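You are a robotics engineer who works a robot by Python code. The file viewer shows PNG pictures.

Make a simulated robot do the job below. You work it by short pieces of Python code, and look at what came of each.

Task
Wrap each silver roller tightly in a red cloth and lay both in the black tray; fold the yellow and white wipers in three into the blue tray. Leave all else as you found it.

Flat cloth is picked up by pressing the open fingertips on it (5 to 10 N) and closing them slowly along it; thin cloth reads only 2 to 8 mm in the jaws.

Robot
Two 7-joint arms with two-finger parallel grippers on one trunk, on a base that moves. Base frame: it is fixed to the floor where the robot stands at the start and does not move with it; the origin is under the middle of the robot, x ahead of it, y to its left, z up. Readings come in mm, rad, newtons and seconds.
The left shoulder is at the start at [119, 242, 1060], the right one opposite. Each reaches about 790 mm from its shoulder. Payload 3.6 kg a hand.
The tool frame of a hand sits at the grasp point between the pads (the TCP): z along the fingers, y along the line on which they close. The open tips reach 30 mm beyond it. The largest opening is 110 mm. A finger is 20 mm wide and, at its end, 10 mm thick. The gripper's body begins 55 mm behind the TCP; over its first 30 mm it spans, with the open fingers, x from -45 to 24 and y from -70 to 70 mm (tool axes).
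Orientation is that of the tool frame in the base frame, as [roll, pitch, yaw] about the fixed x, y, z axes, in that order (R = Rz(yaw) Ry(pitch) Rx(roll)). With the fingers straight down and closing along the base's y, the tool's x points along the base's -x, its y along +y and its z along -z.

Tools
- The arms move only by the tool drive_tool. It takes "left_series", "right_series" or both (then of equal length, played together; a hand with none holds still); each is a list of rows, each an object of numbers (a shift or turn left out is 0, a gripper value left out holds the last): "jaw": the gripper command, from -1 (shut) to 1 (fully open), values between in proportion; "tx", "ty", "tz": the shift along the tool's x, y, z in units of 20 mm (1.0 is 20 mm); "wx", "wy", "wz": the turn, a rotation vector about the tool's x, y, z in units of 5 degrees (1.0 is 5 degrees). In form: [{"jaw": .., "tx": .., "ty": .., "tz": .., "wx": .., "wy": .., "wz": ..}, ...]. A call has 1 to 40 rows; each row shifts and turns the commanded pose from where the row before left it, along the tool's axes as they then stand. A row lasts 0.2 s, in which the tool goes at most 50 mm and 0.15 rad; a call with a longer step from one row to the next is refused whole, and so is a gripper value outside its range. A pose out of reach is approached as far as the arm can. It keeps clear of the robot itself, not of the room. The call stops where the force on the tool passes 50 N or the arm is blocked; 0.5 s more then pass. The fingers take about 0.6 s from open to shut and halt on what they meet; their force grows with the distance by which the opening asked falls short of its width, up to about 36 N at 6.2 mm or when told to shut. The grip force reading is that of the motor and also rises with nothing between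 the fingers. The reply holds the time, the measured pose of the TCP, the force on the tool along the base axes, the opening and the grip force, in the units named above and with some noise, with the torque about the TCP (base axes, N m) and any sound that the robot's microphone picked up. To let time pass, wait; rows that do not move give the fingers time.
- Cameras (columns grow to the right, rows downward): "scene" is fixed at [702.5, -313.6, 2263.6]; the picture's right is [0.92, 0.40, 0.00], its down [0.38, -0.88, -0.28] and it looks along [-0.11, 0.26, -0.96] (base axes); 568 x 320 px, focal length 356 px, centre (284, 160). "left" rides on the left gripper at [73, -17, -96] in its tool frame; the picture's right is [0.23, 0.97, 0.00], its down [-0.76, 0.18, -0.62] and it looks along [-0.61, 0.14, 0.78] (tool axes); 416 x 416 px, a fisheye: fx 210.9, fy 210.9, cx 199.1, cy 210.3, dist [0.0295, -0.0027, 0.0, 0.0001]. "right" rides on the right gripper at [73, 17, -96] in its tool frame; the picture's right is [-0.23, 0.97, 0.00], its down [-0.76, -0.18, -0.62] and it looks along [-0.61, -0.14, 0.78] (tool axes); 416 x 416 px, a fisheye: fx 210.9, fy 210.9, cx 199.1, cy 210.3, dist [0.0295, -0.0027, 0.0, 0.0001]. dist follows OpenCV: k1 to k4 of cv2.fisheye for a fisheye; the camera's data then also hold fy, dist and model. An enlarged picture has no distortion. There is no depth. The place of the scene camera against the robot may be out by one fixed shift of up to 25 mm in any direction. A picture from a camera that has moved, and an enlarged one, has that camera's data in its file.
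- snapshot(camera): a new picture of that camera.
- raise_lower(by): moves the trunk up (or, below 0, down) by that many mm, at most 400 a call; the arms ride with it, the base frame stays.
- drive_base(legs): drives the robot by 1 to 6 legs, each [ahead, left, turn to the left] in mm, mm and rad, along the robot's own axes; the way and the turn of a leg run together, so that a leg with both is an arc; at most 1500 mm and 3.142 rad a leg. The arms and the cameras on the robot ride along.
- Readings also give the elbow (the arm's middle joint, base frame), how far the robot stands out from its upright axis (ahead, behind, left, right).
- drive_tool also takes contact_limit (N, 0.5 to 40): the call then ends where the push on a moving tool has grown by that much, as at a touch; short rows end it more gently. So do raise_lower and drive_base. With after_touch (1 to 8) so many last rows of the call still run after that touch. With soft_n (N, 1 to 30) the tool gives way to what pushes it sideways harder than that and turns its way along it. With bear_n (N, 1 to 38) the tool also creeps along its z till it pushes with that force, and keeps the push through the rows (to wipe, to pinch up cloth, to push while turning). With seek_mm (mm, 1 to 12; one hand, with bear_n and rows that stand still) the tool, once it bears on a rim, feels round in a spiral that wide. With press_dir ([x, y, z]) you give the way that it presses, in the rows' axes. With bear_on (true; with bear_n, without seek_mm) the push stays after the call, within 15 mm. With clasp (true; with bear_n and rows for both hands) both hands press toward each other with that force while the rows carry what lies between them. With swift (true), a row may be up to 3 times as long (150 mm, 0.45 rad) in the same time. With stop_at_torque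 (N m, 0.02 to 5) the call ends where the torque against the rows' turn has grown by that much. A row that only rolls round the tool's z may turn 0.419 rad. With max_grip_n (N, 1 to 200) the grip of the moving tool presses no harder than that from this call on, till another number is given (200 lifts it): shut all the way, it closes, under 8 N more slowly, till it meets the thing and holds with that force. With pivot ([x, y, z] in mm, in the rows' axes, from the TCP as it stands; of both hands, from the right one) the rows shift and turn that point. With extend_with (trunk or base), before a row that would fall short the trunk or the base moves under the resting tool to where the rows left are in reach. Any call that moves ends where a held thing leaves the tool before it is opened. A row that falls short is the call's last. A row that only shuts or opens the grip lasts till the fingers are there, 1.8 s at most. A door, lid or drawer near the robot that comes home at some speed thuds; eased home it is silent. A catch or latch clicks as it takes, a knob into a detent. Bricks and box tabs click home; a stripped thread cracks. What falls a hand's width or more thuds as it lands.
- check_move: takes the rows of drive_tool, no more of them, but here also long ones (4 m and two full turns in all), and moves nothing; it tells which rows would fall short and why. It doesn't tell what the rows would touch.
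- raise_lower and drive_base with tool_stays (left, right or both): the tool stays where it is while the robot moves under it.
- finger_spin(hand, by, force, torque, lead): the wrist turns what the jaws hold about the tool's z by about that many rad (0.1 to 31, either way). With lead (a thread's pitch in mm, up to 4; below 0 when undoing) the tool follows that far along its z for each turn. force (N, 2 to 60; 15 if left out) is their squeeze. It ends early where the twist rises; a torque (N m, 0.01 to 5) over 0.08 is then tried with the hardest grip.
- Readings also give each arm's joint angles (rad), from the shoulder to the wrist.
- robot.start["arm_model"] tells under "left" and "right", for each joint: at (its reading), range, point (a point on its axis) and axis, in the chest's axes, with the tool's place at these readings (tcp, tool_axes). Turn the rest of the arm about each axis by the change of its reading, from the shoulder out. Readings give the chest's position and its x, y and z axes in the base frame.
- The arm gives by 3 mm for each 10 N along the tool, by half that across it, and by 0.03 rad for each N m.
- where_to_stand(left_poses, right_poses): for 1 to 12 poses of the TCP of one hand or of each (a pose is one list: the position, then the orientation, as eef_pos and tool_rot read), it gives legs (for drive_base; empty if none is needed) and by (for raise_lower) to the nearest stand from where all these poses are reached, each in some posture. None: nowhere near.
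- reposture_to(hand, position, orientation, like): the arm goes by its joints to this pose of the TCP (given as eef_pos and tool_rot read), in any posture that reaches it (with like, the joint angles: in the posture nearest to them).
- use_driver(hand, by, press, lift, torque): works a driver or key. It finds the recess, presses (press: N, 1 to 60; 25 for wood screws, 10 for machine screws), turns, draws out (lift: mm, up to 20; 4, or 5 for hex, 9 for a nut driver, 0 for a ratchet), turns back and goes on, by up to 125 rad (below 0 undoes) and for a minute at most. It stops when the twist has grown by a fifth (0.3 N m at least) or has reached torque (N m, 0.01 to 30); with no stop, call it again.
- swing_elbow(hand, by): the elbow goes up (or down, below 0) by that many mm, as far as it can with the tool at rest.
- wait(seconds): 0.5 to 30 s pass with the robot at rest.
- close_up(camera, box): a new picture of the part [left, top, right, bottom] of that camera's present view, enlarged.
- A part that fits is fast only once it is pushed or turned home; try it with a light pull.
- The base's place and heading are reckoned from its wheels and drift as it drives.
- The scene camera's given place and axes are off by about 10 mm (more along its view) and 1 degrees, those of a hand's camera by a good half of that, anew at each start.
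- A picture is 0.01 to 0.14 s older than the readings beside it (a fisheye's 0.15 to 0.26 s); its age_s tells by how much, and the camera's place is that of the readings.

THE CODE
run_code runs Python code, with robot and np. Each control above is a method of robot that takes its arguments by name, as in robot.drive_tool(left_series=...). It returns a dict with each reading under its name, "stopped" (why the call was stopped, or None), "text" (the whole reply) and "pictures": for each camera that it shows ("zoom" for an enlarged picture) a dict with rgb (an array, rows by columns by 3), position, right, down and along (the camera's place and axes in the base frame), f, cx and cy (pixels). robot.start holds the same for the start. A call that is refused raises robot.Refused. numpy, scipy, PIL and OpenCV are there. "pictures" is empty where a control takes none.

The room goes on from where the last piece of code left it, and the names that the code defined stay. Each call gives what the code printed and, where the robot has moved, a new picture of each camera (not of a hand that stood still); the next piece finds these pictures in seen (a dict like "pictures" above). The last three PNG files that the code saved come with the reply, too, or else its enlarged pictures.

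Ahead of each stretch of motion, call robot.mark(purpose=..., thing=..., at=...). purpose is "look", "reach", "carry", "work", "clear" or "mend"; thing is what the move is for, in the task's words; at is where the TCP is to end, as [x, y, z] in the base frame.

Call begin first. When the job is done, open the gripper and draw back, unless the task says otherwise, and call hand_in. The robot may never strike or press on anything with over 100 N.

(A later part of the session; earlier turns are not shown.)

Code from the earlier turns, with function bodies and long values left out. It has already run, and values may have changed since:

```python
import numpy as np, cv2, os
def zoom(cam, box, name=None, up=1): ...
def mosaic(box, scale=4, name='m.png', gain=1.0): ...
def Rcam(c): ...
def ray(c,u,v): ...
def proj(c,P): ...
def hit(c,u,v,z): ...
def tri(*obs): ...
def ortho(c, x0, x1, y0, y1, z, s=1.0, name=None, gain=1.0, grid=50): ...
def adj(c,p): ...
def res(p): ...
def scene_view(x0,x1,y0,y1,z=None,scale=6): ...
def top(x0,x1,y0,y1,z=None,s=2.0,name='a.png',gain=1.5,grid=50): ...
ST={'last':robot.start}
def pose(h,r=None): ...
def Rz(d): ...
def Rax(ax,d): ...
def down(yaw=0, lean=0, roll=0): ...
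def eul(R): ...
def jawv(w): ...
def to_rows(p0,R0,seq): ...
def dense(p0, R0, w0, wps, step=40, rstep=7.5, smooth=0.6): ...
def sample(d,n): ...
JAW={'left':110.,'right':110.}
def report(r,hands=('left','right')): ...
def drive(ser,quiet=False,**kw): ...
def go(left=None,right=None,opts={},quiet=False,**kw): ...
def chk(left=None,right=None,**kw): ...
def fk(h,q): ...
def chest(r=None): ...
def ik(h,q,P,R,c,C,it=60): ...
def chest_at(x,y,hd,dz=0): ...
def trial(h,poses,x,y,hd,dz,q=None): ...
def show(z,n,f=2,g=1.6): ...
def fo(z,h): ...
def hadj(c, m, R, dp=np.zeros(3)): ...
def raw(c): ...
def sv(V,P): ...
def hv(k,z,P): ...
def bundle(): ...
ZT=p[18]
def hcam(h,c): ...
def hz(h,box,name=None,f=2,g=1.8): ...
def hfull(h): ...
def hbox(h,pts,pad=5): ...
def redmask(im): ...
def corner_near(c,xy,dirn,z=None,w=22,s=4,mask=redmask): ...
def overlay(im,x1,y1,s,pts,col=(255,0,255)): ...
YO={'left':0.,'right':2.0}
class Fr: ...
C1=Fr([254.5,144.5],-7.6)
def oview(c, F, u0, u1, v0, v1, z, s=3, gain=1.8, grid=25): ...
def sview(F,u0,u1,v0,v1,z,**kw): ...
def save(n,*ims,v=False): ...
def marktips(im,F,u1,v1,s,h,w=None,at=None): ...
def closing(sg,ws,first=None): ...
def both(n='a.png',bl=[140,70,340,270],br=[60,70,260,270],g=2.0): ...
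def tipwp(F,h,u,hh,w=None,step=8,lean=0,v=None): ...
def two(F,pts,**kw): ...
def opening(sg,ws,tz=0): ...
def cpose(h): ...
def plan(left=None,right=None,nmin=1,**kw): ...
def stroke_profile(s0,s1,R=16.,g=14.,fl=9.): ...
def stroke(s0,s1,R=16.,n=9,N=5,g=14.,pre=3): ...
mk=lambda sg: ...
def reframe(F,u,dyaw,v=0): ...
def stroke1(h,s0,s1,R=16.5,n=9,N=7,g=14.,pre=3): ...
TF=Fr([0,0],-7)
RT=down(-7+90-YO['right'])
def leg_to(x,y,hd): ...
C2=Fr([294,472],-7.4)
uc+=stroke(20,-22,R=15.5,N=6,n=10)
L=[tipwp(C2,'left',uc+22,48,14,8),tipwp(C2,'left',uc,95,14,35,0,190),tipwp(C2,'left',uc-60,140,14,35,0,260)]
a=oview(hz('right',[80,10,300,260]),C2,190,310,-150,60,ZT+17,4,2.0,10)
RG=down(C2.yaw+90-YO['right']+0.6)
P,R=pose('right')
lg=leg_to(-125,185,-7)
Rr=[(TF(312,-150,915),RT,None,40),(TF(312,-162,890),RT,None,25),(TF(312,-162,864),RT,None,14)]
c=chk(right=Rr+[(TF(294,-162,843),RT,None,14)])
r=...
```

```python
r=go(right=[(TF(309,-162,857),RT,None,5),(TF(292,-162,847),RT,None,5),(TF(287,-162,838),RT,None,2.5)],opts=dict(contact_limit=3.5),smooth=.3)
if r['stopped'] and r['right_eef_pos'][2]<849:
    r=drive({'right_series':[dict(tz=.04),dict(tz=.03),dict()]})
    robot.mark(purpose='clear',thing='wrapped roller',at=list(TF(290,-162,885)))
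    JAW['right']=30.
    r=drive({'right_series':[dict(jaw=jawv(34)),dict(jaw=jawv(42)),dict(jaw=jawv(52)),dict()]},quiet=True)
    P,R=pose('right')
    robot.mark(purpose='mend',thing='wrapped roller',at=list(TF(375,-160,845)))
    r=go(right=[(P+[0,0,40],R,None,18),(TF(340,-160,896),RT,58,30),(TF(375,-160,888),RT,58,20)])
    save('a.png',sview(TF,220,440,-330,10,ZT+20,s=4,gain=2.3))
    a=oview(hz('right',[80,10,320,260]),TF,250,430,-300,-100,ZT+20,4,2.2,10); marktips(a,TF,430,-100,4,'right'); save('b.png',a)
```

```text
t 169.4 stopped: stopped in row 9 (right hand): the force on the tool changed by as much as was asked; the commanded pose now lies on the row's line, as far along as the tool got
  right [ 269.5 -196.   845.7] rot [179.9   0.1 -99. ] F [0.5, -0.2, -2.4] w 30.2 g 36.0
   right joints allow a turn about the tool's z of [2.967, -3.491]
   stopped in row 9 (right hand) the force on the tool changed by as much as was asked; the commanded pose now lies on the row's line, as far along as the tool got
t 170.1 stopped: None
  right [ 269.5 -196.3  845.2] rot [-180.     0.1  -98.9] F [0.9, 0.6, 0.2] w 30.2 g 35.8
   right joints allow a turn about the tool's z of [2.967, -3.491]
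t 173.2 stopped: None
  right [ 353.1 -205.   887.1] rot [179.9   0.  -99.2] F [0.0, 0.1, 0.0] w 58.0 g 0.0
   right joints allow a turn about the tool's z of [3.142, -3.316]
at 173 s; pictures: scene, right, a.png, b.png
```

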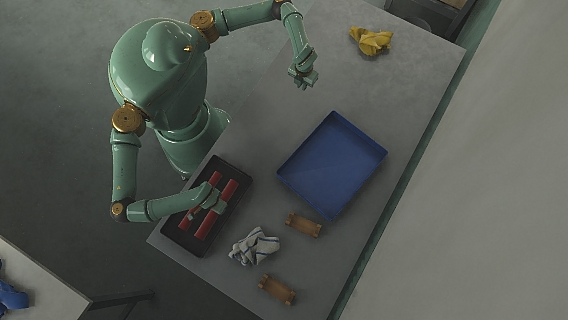

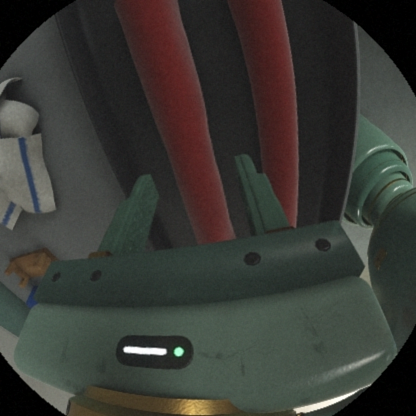

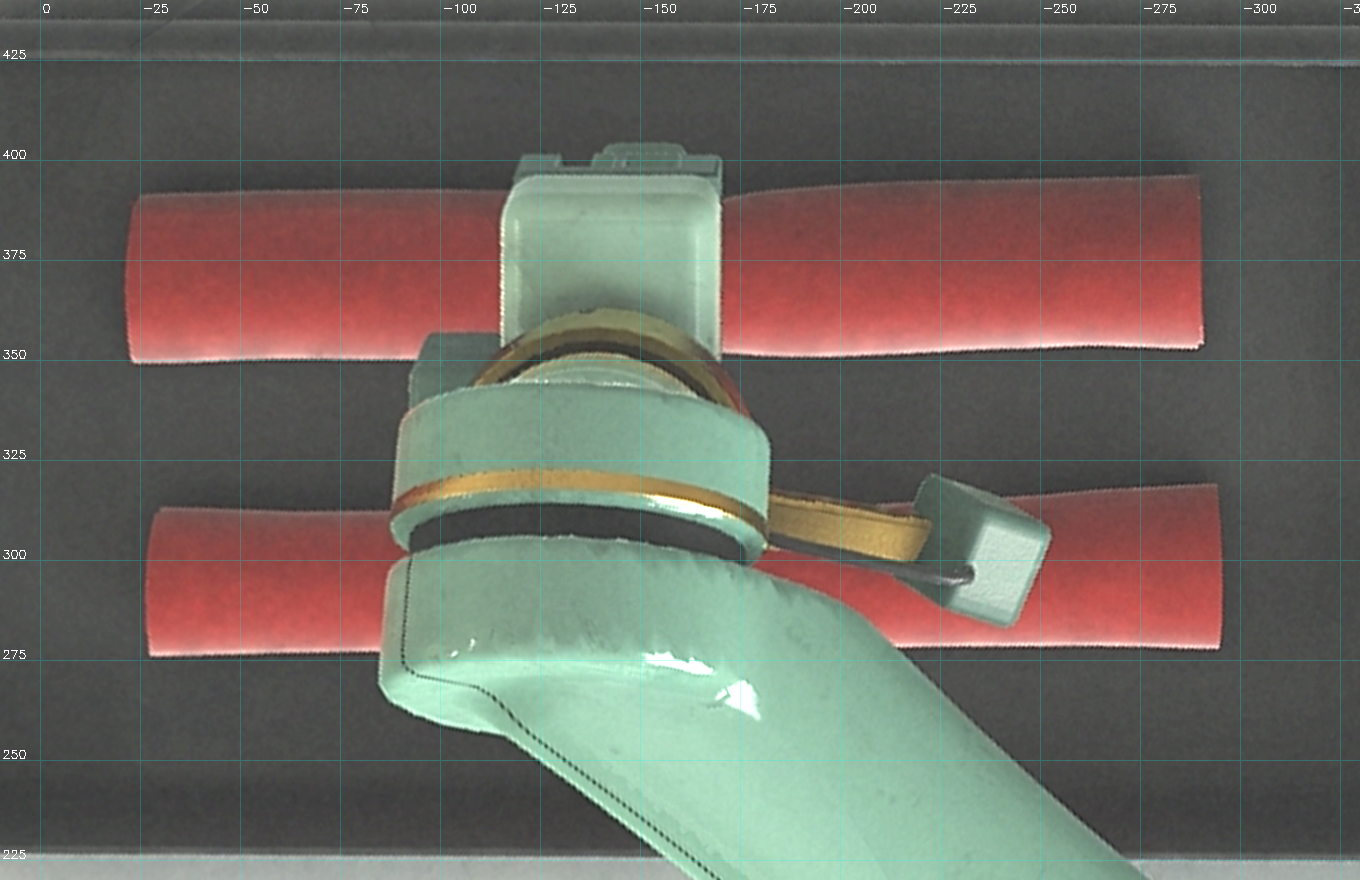

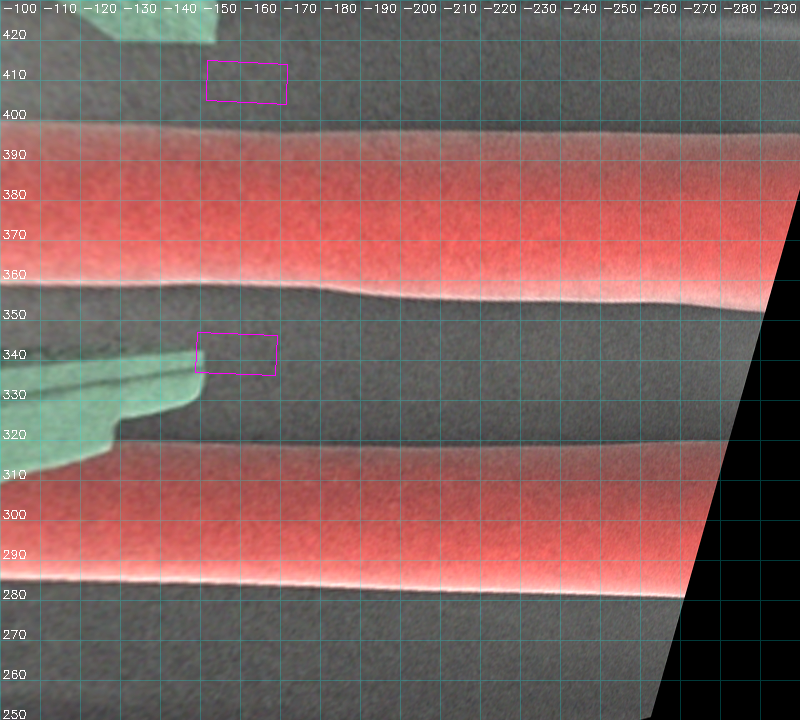

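```python
RT2=down(-7+90-YO['right']+0.7)
r=go(right=[(TF(377,-161,845),RT2,54,14)],quiet=True)
r=drive({'right_series':[dict(jaw=jawv(44)),dict(jaw=jawv(37)),dict(jaw=-1),dict()]})
RL=down(C1.yaw-90-YO['left']); RR=down(C1.yaw+90-YO['right']); RH={'left':Rax(np.r_[C1.l,0],0.8)@RL,'right':RR}
OFF={'left':np.array([0.,0.]),'right':np.array([5.,-3.])}; VV={'left':70.,'right':-70.}
if 26<r['right_gripper_width']<35:
    P,R=pose('right')
    Rr=[(P+[0,0,28],R,None,12),(P+[0,10,66],R,None,25),(C1(85,0,905),RR,None,40),(C1(82,10,858),RR,None,18)]
    L=[(C1(120,240,960),RH['left'],14,10),(C1(62,185,900),RH['left'],14,10)]
    r=go(left=L,right=Rr,quiet=True)
    r=go(right=[(C1(79,10,850),RR,None,5),(C1(70,10,842),RR,None,5),(C1(66,10,833),RR,None,2.5)],opts=dict(contact_limit=3.5),smooth=.3)
```

```text
t 176.0 stopped: None
  right [ 354.4 -204.8  845.4] rot [179.9   0.1 -98.2] F [-1.2, 0.2, -0.1] w 29.4 g 35.8
   left_mean force [0.24, 0.02, 0.2]
   right_mean force [-0.42, 0.06, 0.02]
   right joints allow a turn about the tool's z of [3.316, -3.316]
t 181.9 stopped: stopped in row 7 (right hand): the force on the tool changed by as much as was asked; the commanded pose now lies on the row's line, as far along as the tool got
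  right [325.  145.7 840.7] rot [-179.8   -0.1  -99.8] F [-0.3, -0.1, -1.6] w 29.4 g 36.3
   right joints allow a turn about the tool's z of [3.316, -4.189]
   stopped in row 7 (right hand) the force on the tool changed by as much as was asked; the commanded pose now lies on the row's line, as far along as the tool got
at 182 s; pictures: scene, right, left
```

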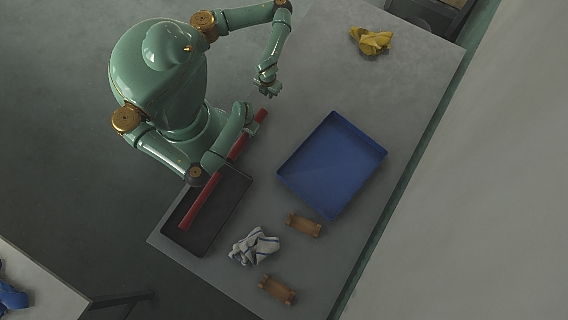

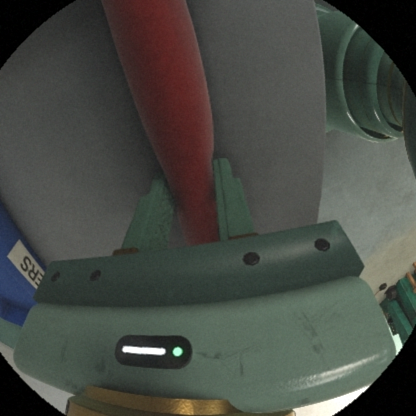

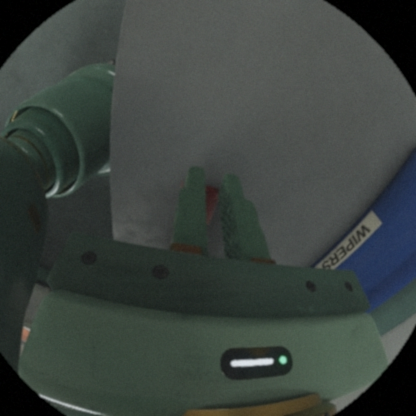

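```python
r=drive({'right_series':[dict(tz=.04),dict(),dict(jaw=jawv(34)),dict(jaw=jawv(42)),dict(jaw=jawv(52)),dict()]},quiet=True)
uc=C1.inv(pose('right')[0])[0]-5; print(uc)
VV={'left':83.,'right':-57.}
Rr=[tipwp(C1,'right',uc,46,52,18,0,13),tipwp(C1,'right',uc-12,48,28,25,0,-45),tipwp(C1,'right',uc-16,39,14,12)]
L=[tipwp(C1,'left',uc-5,68,14,8,0,170),tipwp(C1,'left',uc-14,50,14,30,0,95),tipwp(C1,'left',uc-16,39,14,12)]
r=go(left=L,right=Rr,smooth=.3)
save('b.png',sview(C1,10,200,-160,180,ZT+15,s=4)); both()
```

```text
64.86078639052747
t 185.0 stopped: None
  left [313.7 220.2 868.5] rot [-179.1    0.1   82.3] F [0.3, 0.1, 0.0] w 13.4 g 0.1
  right [299.3  78.  871.9] rot [-179.8    0.1  -99.5] F [0.0, 0.0, -0.1] w 13.7 g 0.1
   left joints allow a turn about the tool's z of [4.189, -3.316]
   right joints allow a turn about the tool's z of [3.316, -4.189]
at 185 s; pictures: scene, right, left, b.png, a.png
```

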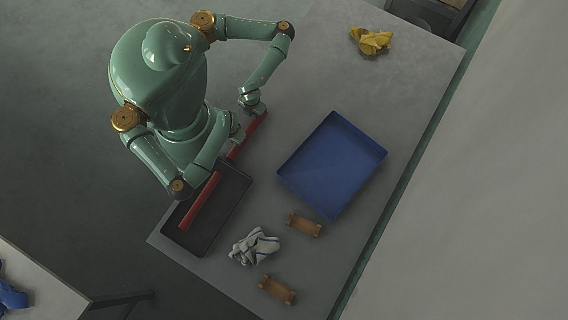

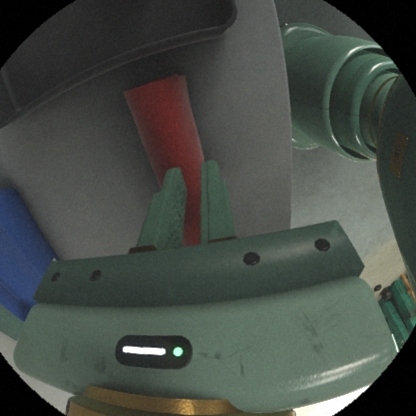

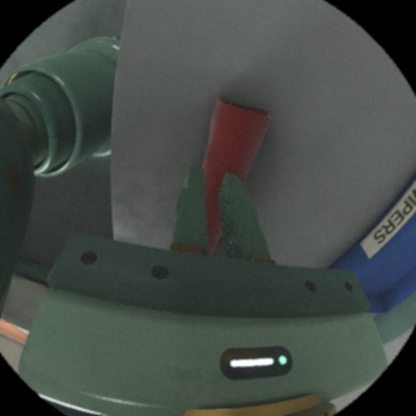

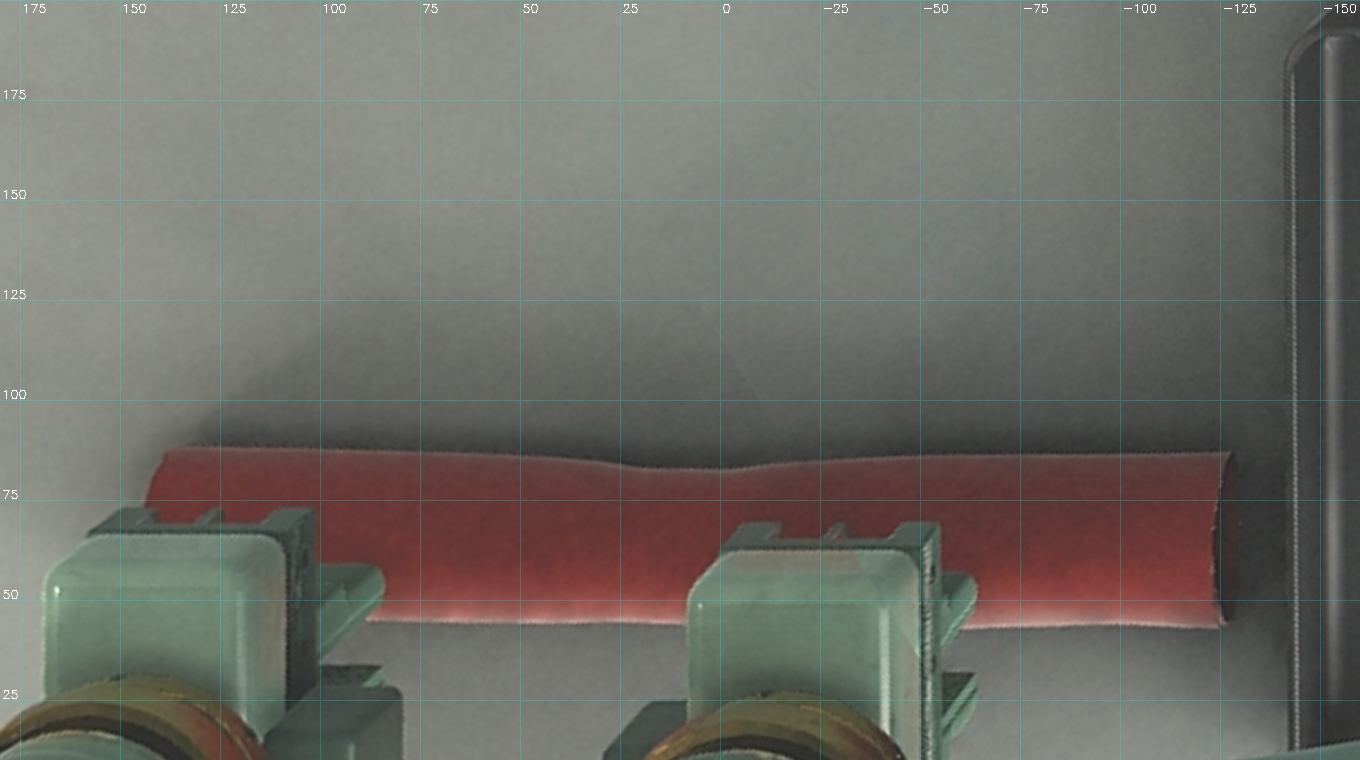

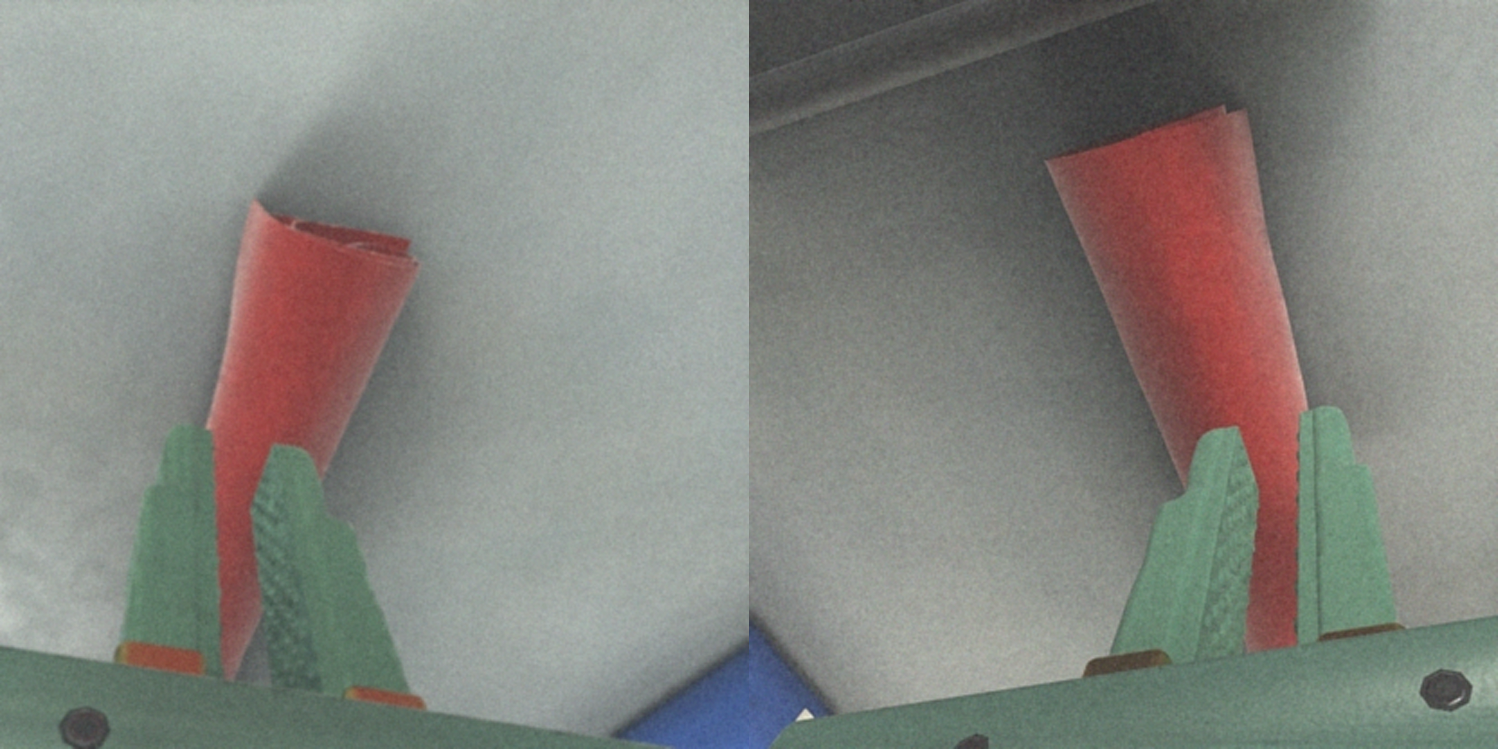

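```python
uc=64.5
r=two(C1,[(uc-17,33,None,6)],quiet=True)
uc+=stroke(17,-22,R=15.5,N=6,n=10)
a=sview(C1,50,200,-160,180,ZT+15,s=4)
r=two(C1,[(uc+23,40,None,8),(uc-17,43,None,14),(uc-17,37,None,5)],smooth=.3)
both(); save('b.png',a,sview(C1,50,200,-160,180,ZT+15,s=4),v=True); print(uc)
```

```text
t 189.1 stopped: None
  left [391.5 210.5 856. ] rot [-179.4    0.    82.3] F [0.8, -0.3, 3.0] w 13.4 g 0.0
  right [377.1  64.8 863.5] rot [179.7  -0.1 -99.8] F [0.6, 0.2, 2.8] w 13.4 g 0.1
   left joints allow a turn about the tool's z of [3.84, -3.316]
   right joints allow a turn about the tool's z of [3.316, -4.014]
roll travel 39.7 hand 78.7
t 191.1 stopped: None
  left [352.3 215.6 865.8] rot [-179.1    0.2   82.7] F [0.3, 0.1, 0.1] w 13.4 g 0.1
  right [336.4  72.7 869.4] rot [-179.8    0.1  -99.3] F [0.1, 0.0, -0.2] w 13.7 g 0.1
   left joints allow a turn about the tool's z of [4.014, -3.316]
   right joints allow a turn about the tool's z of [3.316, -4.189]
104.19148417265993
at 191 s; pictures: scene, right, left, a.png, b.png
```

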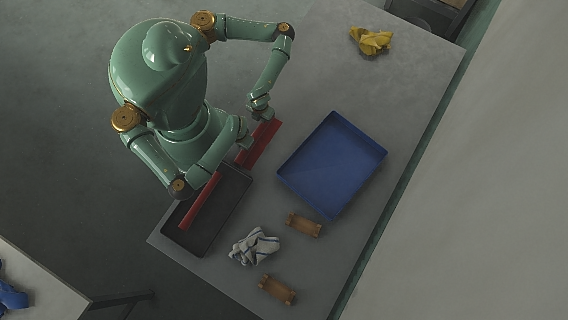

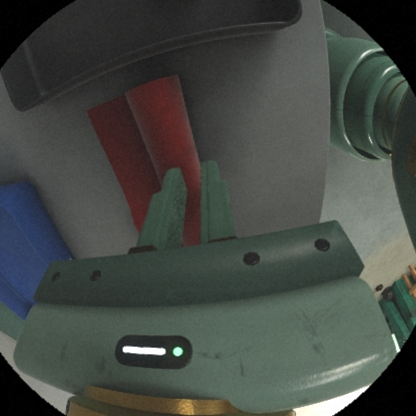

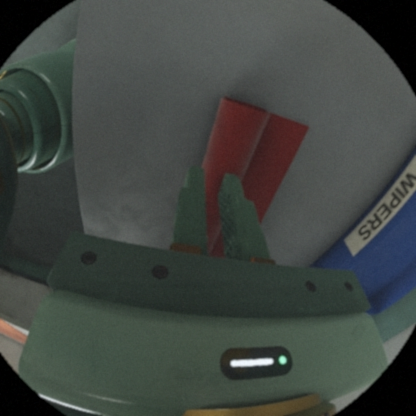

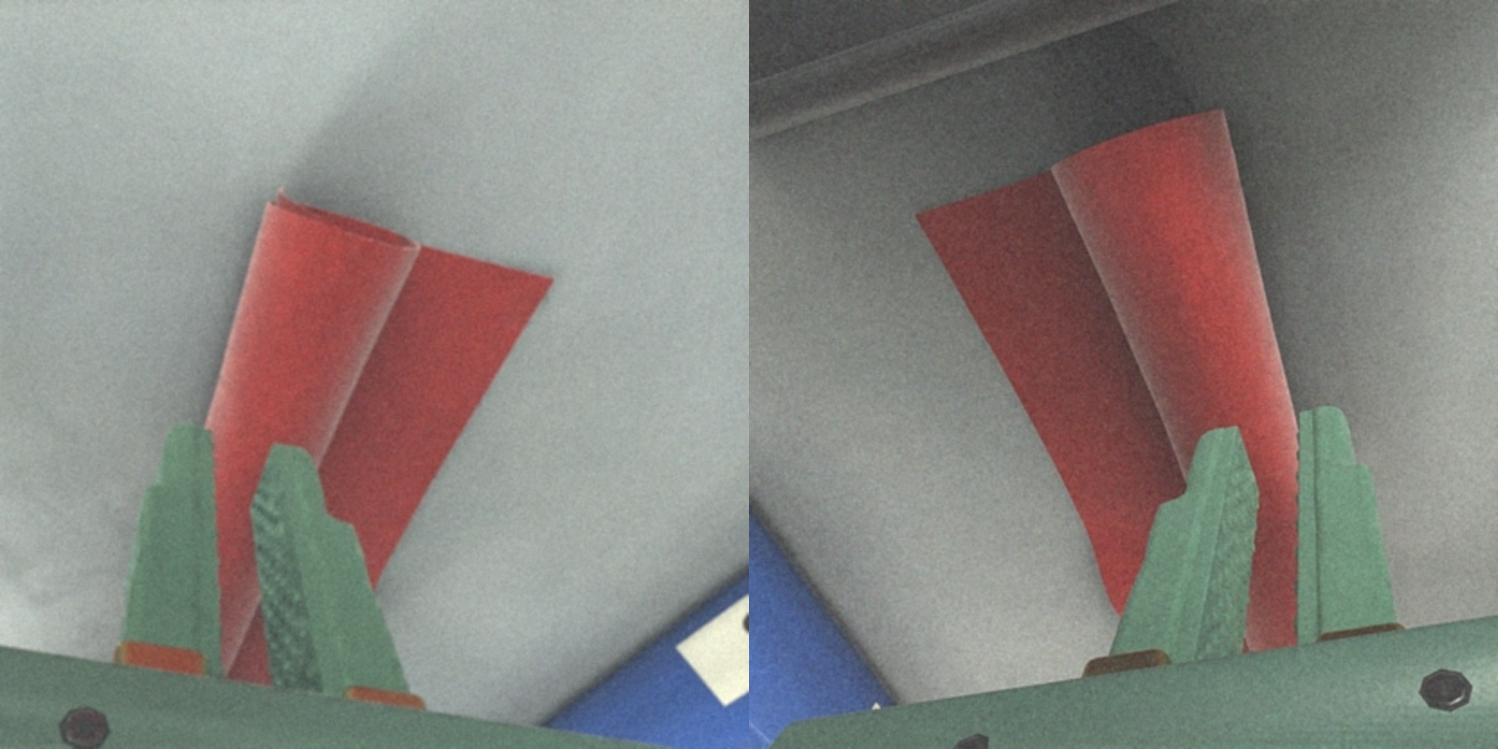

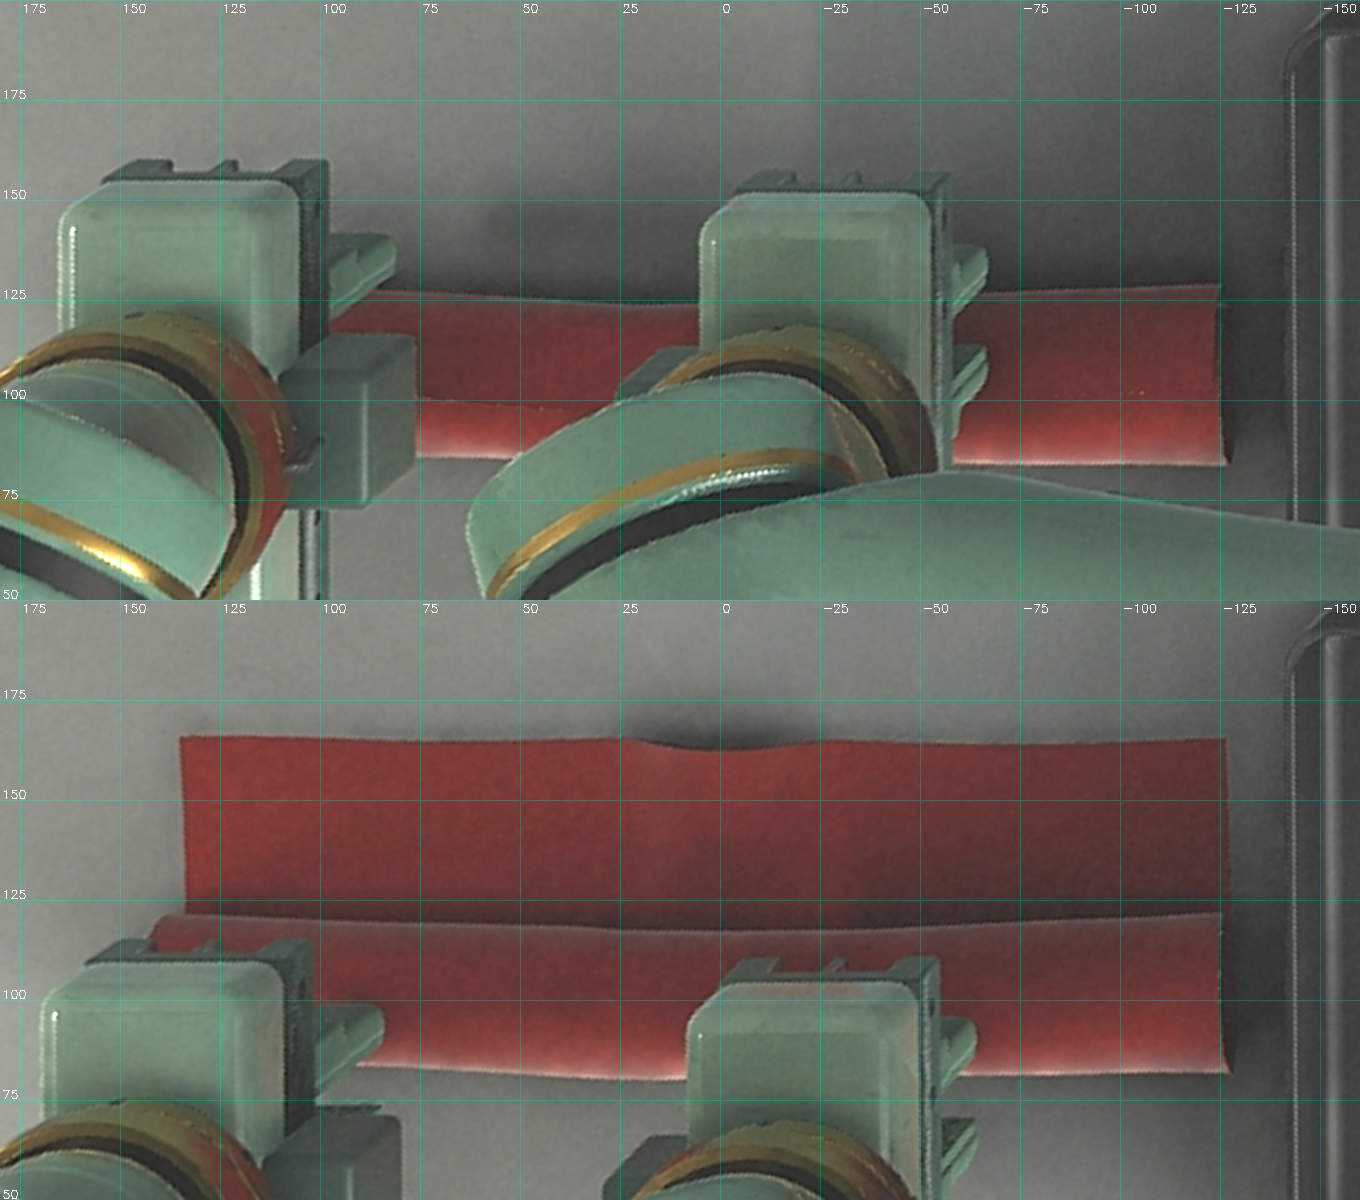

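```python
uc=101.+stroke(14,-17,R=15.5,N=7,n=8)
a=sview(C1,80,200,-160,180,ZT+15,s=4)
r=two(C1,[(uc+18,39,None,8),(uc-22,41,None,14),(uc-22,35,None,5)],smooth=.3)
save('b.png',a,sview(C1,80,200,-160,180,ZT+15,s=4),v=True); print(uc)
```

```text
t 193.7 stopped: None
  left [413.5 206.2 857.5] rot [-178.9   -0.1   82.7] F [-0.1, -0.2, 8.1] w 13.7 g 0.0
  right [397.7  62.7 865.3] rot [180.    0.3 -99.3] F [0.0, 0.1, 6.4] w 13.7 g 0.0
   left joints allow a turn about the tool's z of [3.84, -3.316]
   right joints allow a turn about the tool's z of [3.316, -3.84]
roll travel 31.5 hand 62.5
t 195.3 stopped: None
  left [375.8 212.9 864.2] rot [-179.5    0.    82.2] F [0.3, 0.1, 0.1] w 13.4 g 0.1
  right [362.2  69.7 867. ] rot [-180.    -0.4  -99.8] F [0.0, -0.2, -0.3] w 13.7 g 0.1
   left joints allow a turn about the tool's z of [4.014, -3.316]
   right joints allow a turn about the tool's z of [3.316, -4.014]
132.52652115578562
at 195 s; pictures: scene, right, left, b.png
```

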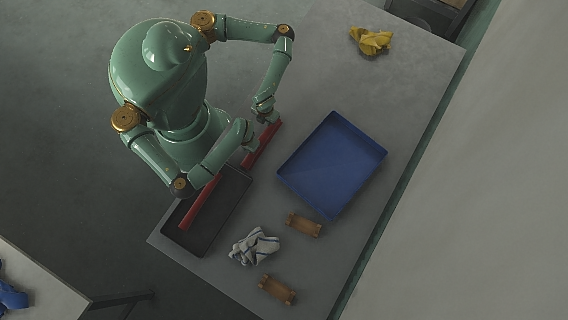

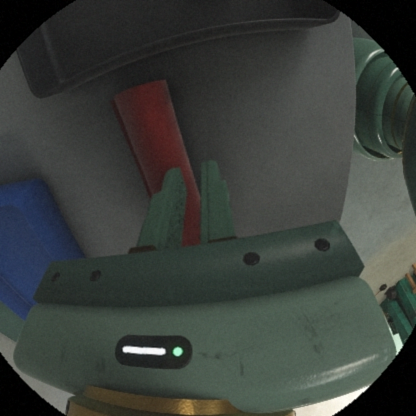

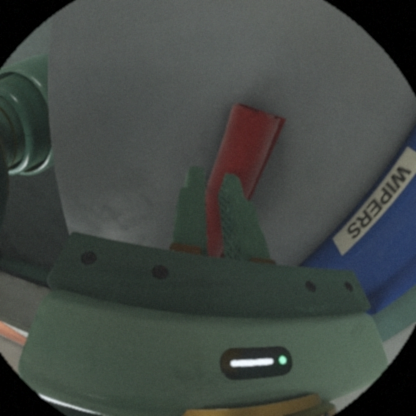

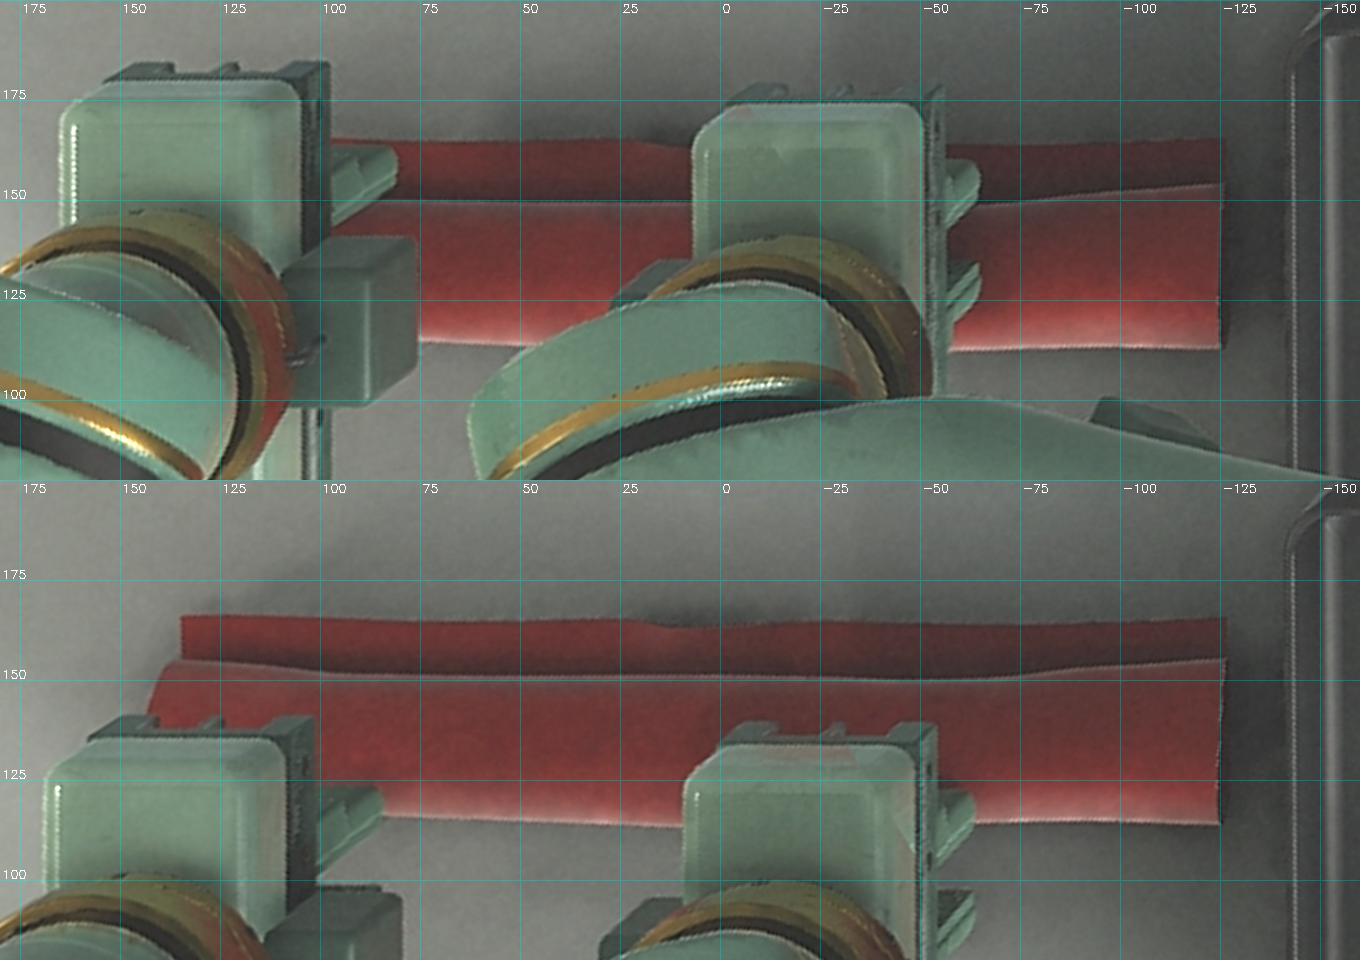

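```python
uc=133.5
r=two(C1,[(uc-16,33,None,6)],quiet=True)
uc+=stroke(16,-15,R=15.5,N=7,n=8); print(uc)
robot.mark(purpose='reach',thing='wrapped roller',at=list(C1(uc+5,7,839)))
L=[tipwp(C1,'left',uc+15,48,14,8),tipwp(C1,'left',uc,95,14,35,0,200),tipwp(C1,'left',uc-10,140,14,35,0,270)]
Rr=[tipwp(C1,'right',uc+15,42,14,5),tipwp(C1,'right',uc+8,52,35,20,0,-25),tipwp(C1,'right',uc,44,56,20,0,10)]
r=go(left=L,right=Rr)
save('b.png',sview(C1,110,220,-160,180,ZT+15,s=4))
a=oview(hz('right',[80,10,300,260]),C1,110,230,-140,70,ZT+17,4,2.0,10); marktips(a,C1,230,70,4,'right'); save('a.png',a)
```

```text
t 198.9 stopped: None
  left [444.3 202.8 857.9] rot [-179.1    0.2   82.4] F [0.5, -0.9, 6.8] w 13.4 g 0.0
  right [429.2  58.6 866.1] rot [-179.9    0.3  -99.4] F [0.0, -0.4, 6.9] w 13.7 g 0.0
   left joints allow a turn about the tool's z of [3.665, -3.491]
   right joints allow a turn about the tool's z of [3.316, -3.665]
roll travel 31.5 hand 62.5
165.02576659971118
t 201.2 stopped: None
  left [444.4 391.4 968.8] rot [-179.2    0.    82.4] F [0.4, 0.0, 0.1] w 13.4 g 0.1
  right [424.6 128.7 875.2] rot [179.9  -0.2 -99.7] F [0.1, -0.2, -0.2] w 55.4 g 0.0
   left joints allow a turn about the tool's z of [3.491, -3.491]
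   right joints allow a turn about the tool's z of [3.316, -3.84]
at 201 s; pictures: scene, right, left, b.png, a.png
```

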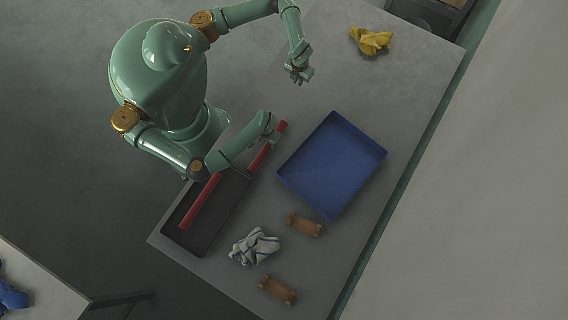

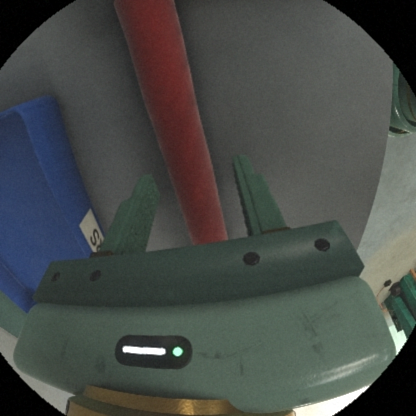

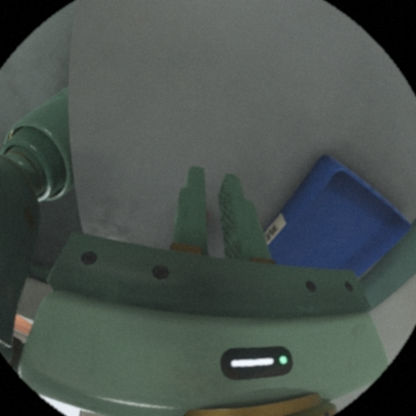

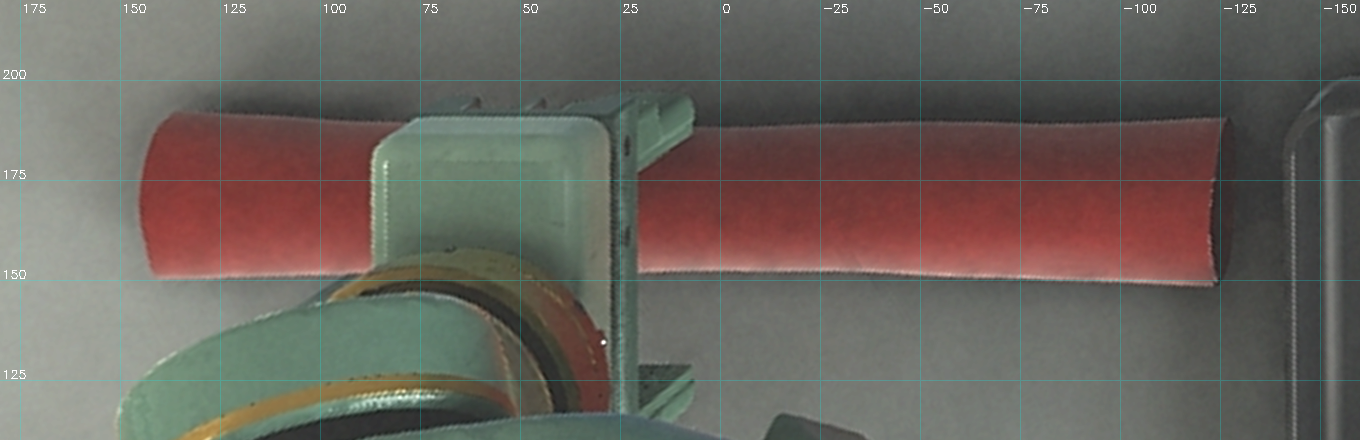

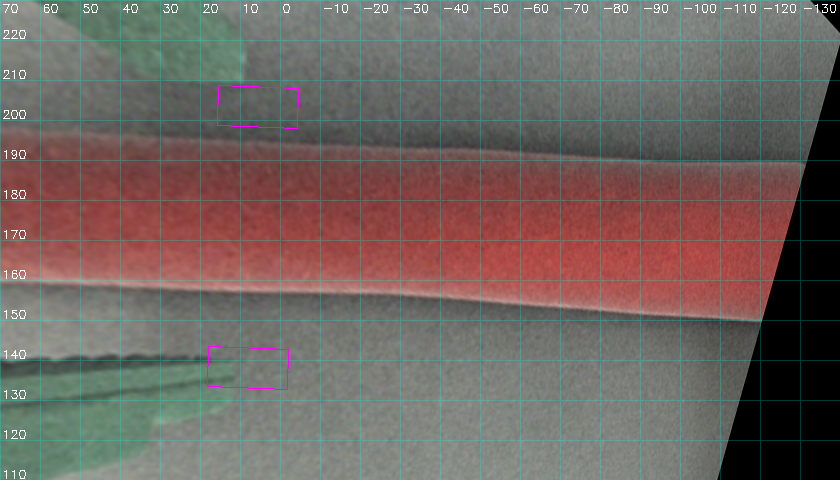

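```python
r=go(right=[(C1(175.5,7,839),RR,52,14)],quiet=True)
r=drive({'right_series':[dict(jaw=jawv(44)),dict(jaw=jawv(37)),dict(jaw=-1),dict()]})
if 26<r['right_gripper_width']<35:
    robot.mark(purpose='carry',thing='wrapped roller',at=list(TF(375,-162,845)))
    P,R=pose('right')
    Rr=[(P+[0,0,30],R,None,12),(P+[-8,-5,72],R,None,25),(TF(384,-150,912),RT,None,40),(TF(384,-162,880),RT,None,25),(TF(383,-162,858),RT,None,14)]
    r=go(right=Rr,quiet=True)
    r=go(right=[(TF(375,-162,847),RT,None,4),(TF(371,-162,838),RT,None,2.5)],opts=dict(contact_limit=3.5),smooth=.3)
    save('a.png',sview(TF,220,440,-330,10,ZT+20,s=4,gain=2.3))
```

```text
t 204.2 stopped: None
  right [429.  128.  838.8] rot [-179.7   -0.2  -99.7] F [0.6, 0.1, -0.2] w 29.4 g 36.6
   left_mean force [0.24, 0.07, 0.05]
   right_mean force [0.18, -0.08, -0.23]
   right joints allow a turn about the tool's z of [3.316, -3.665]
t 209.9 stopped: stopped in row 8 (right hand): the force on the tool changed by as much as was asked; the commanded pose now lies on the row's line, as far along as the tool got
  right [ 350.4 -207.2  843.8] rot [179.9   0.1 -99.2] F [0.4, 0.1, -2.3] w 29.4 g 36.7
   right joints allow a turn about the tool's z of [3.316, -3.316]
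   stopped in row 8 (right hand) the force on the tool changed by as much as was asked; the commanded pose now lies on the row's line, as far along as the tool got
at 210 s; pictures: scene, right, a.png
```

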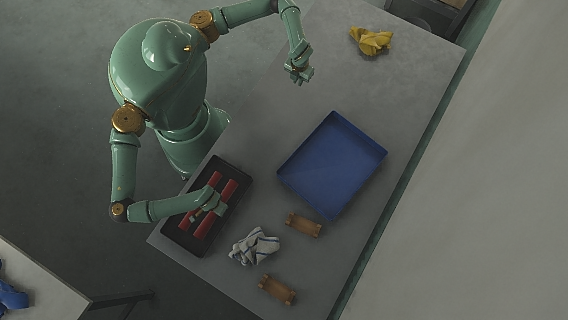

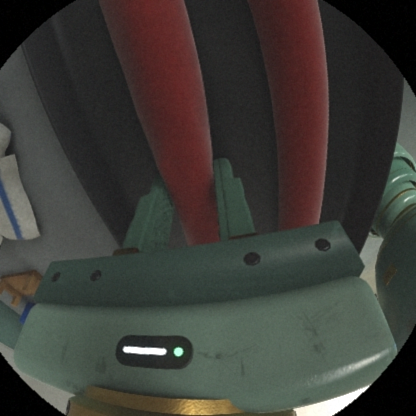

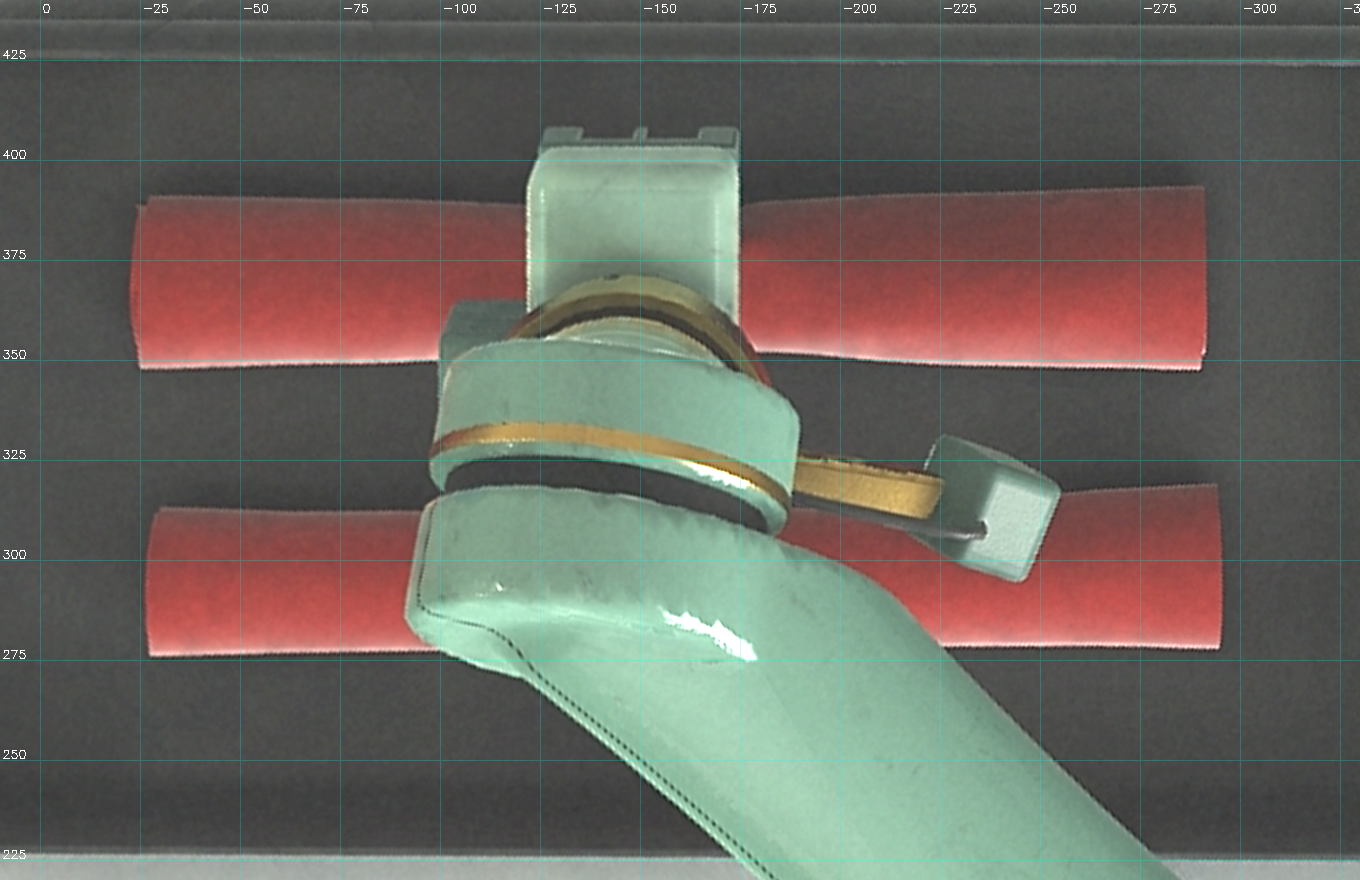

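```python
robot.mark(purpose='clear',thing='wrapped roller',at=list(TF(375,-162,895)))
JAW['right']=30.
r=drive({'right_series':[dict(tz=.04),dict(tz=.03),dict(),dict(jaw=jawv(34)),dict(jaw=jawv(42)),dict(jaw=jawv(54)),dict()]},quiet=True)
P,R=pose('right')
robot.mark(purpose='reach',thing='white wiper',at=[495,-275,850])
Rr=[(P+[0,0,50],R,None,18),([440,-215,945],down(45),50,35),([505,-235,945],down(5),44,35)]
c=chk(right=Rr)
if 'every row' in c['text']:
    r=go(right=Rr)
    save('a.png',sview(TF,220,440,-330,10,ZT+20,s=4,gain=2.3))
    W_c=hz('right',[60,60,260,260],'b.png',f=2.5)
```

```text
13 rows: every row is in reach
t 214.7 stopped: None
  right [ 505.  -234.6  945.3] rot [-179.9   -0.3 -174.9] F [0.0, -0.3, 0.0] w 45.4 g 0.1
   right joints allow a turn about the tool's z of [2.443, -4.189]
at 215 s; pictures: scene, right, a.png, b.png
```

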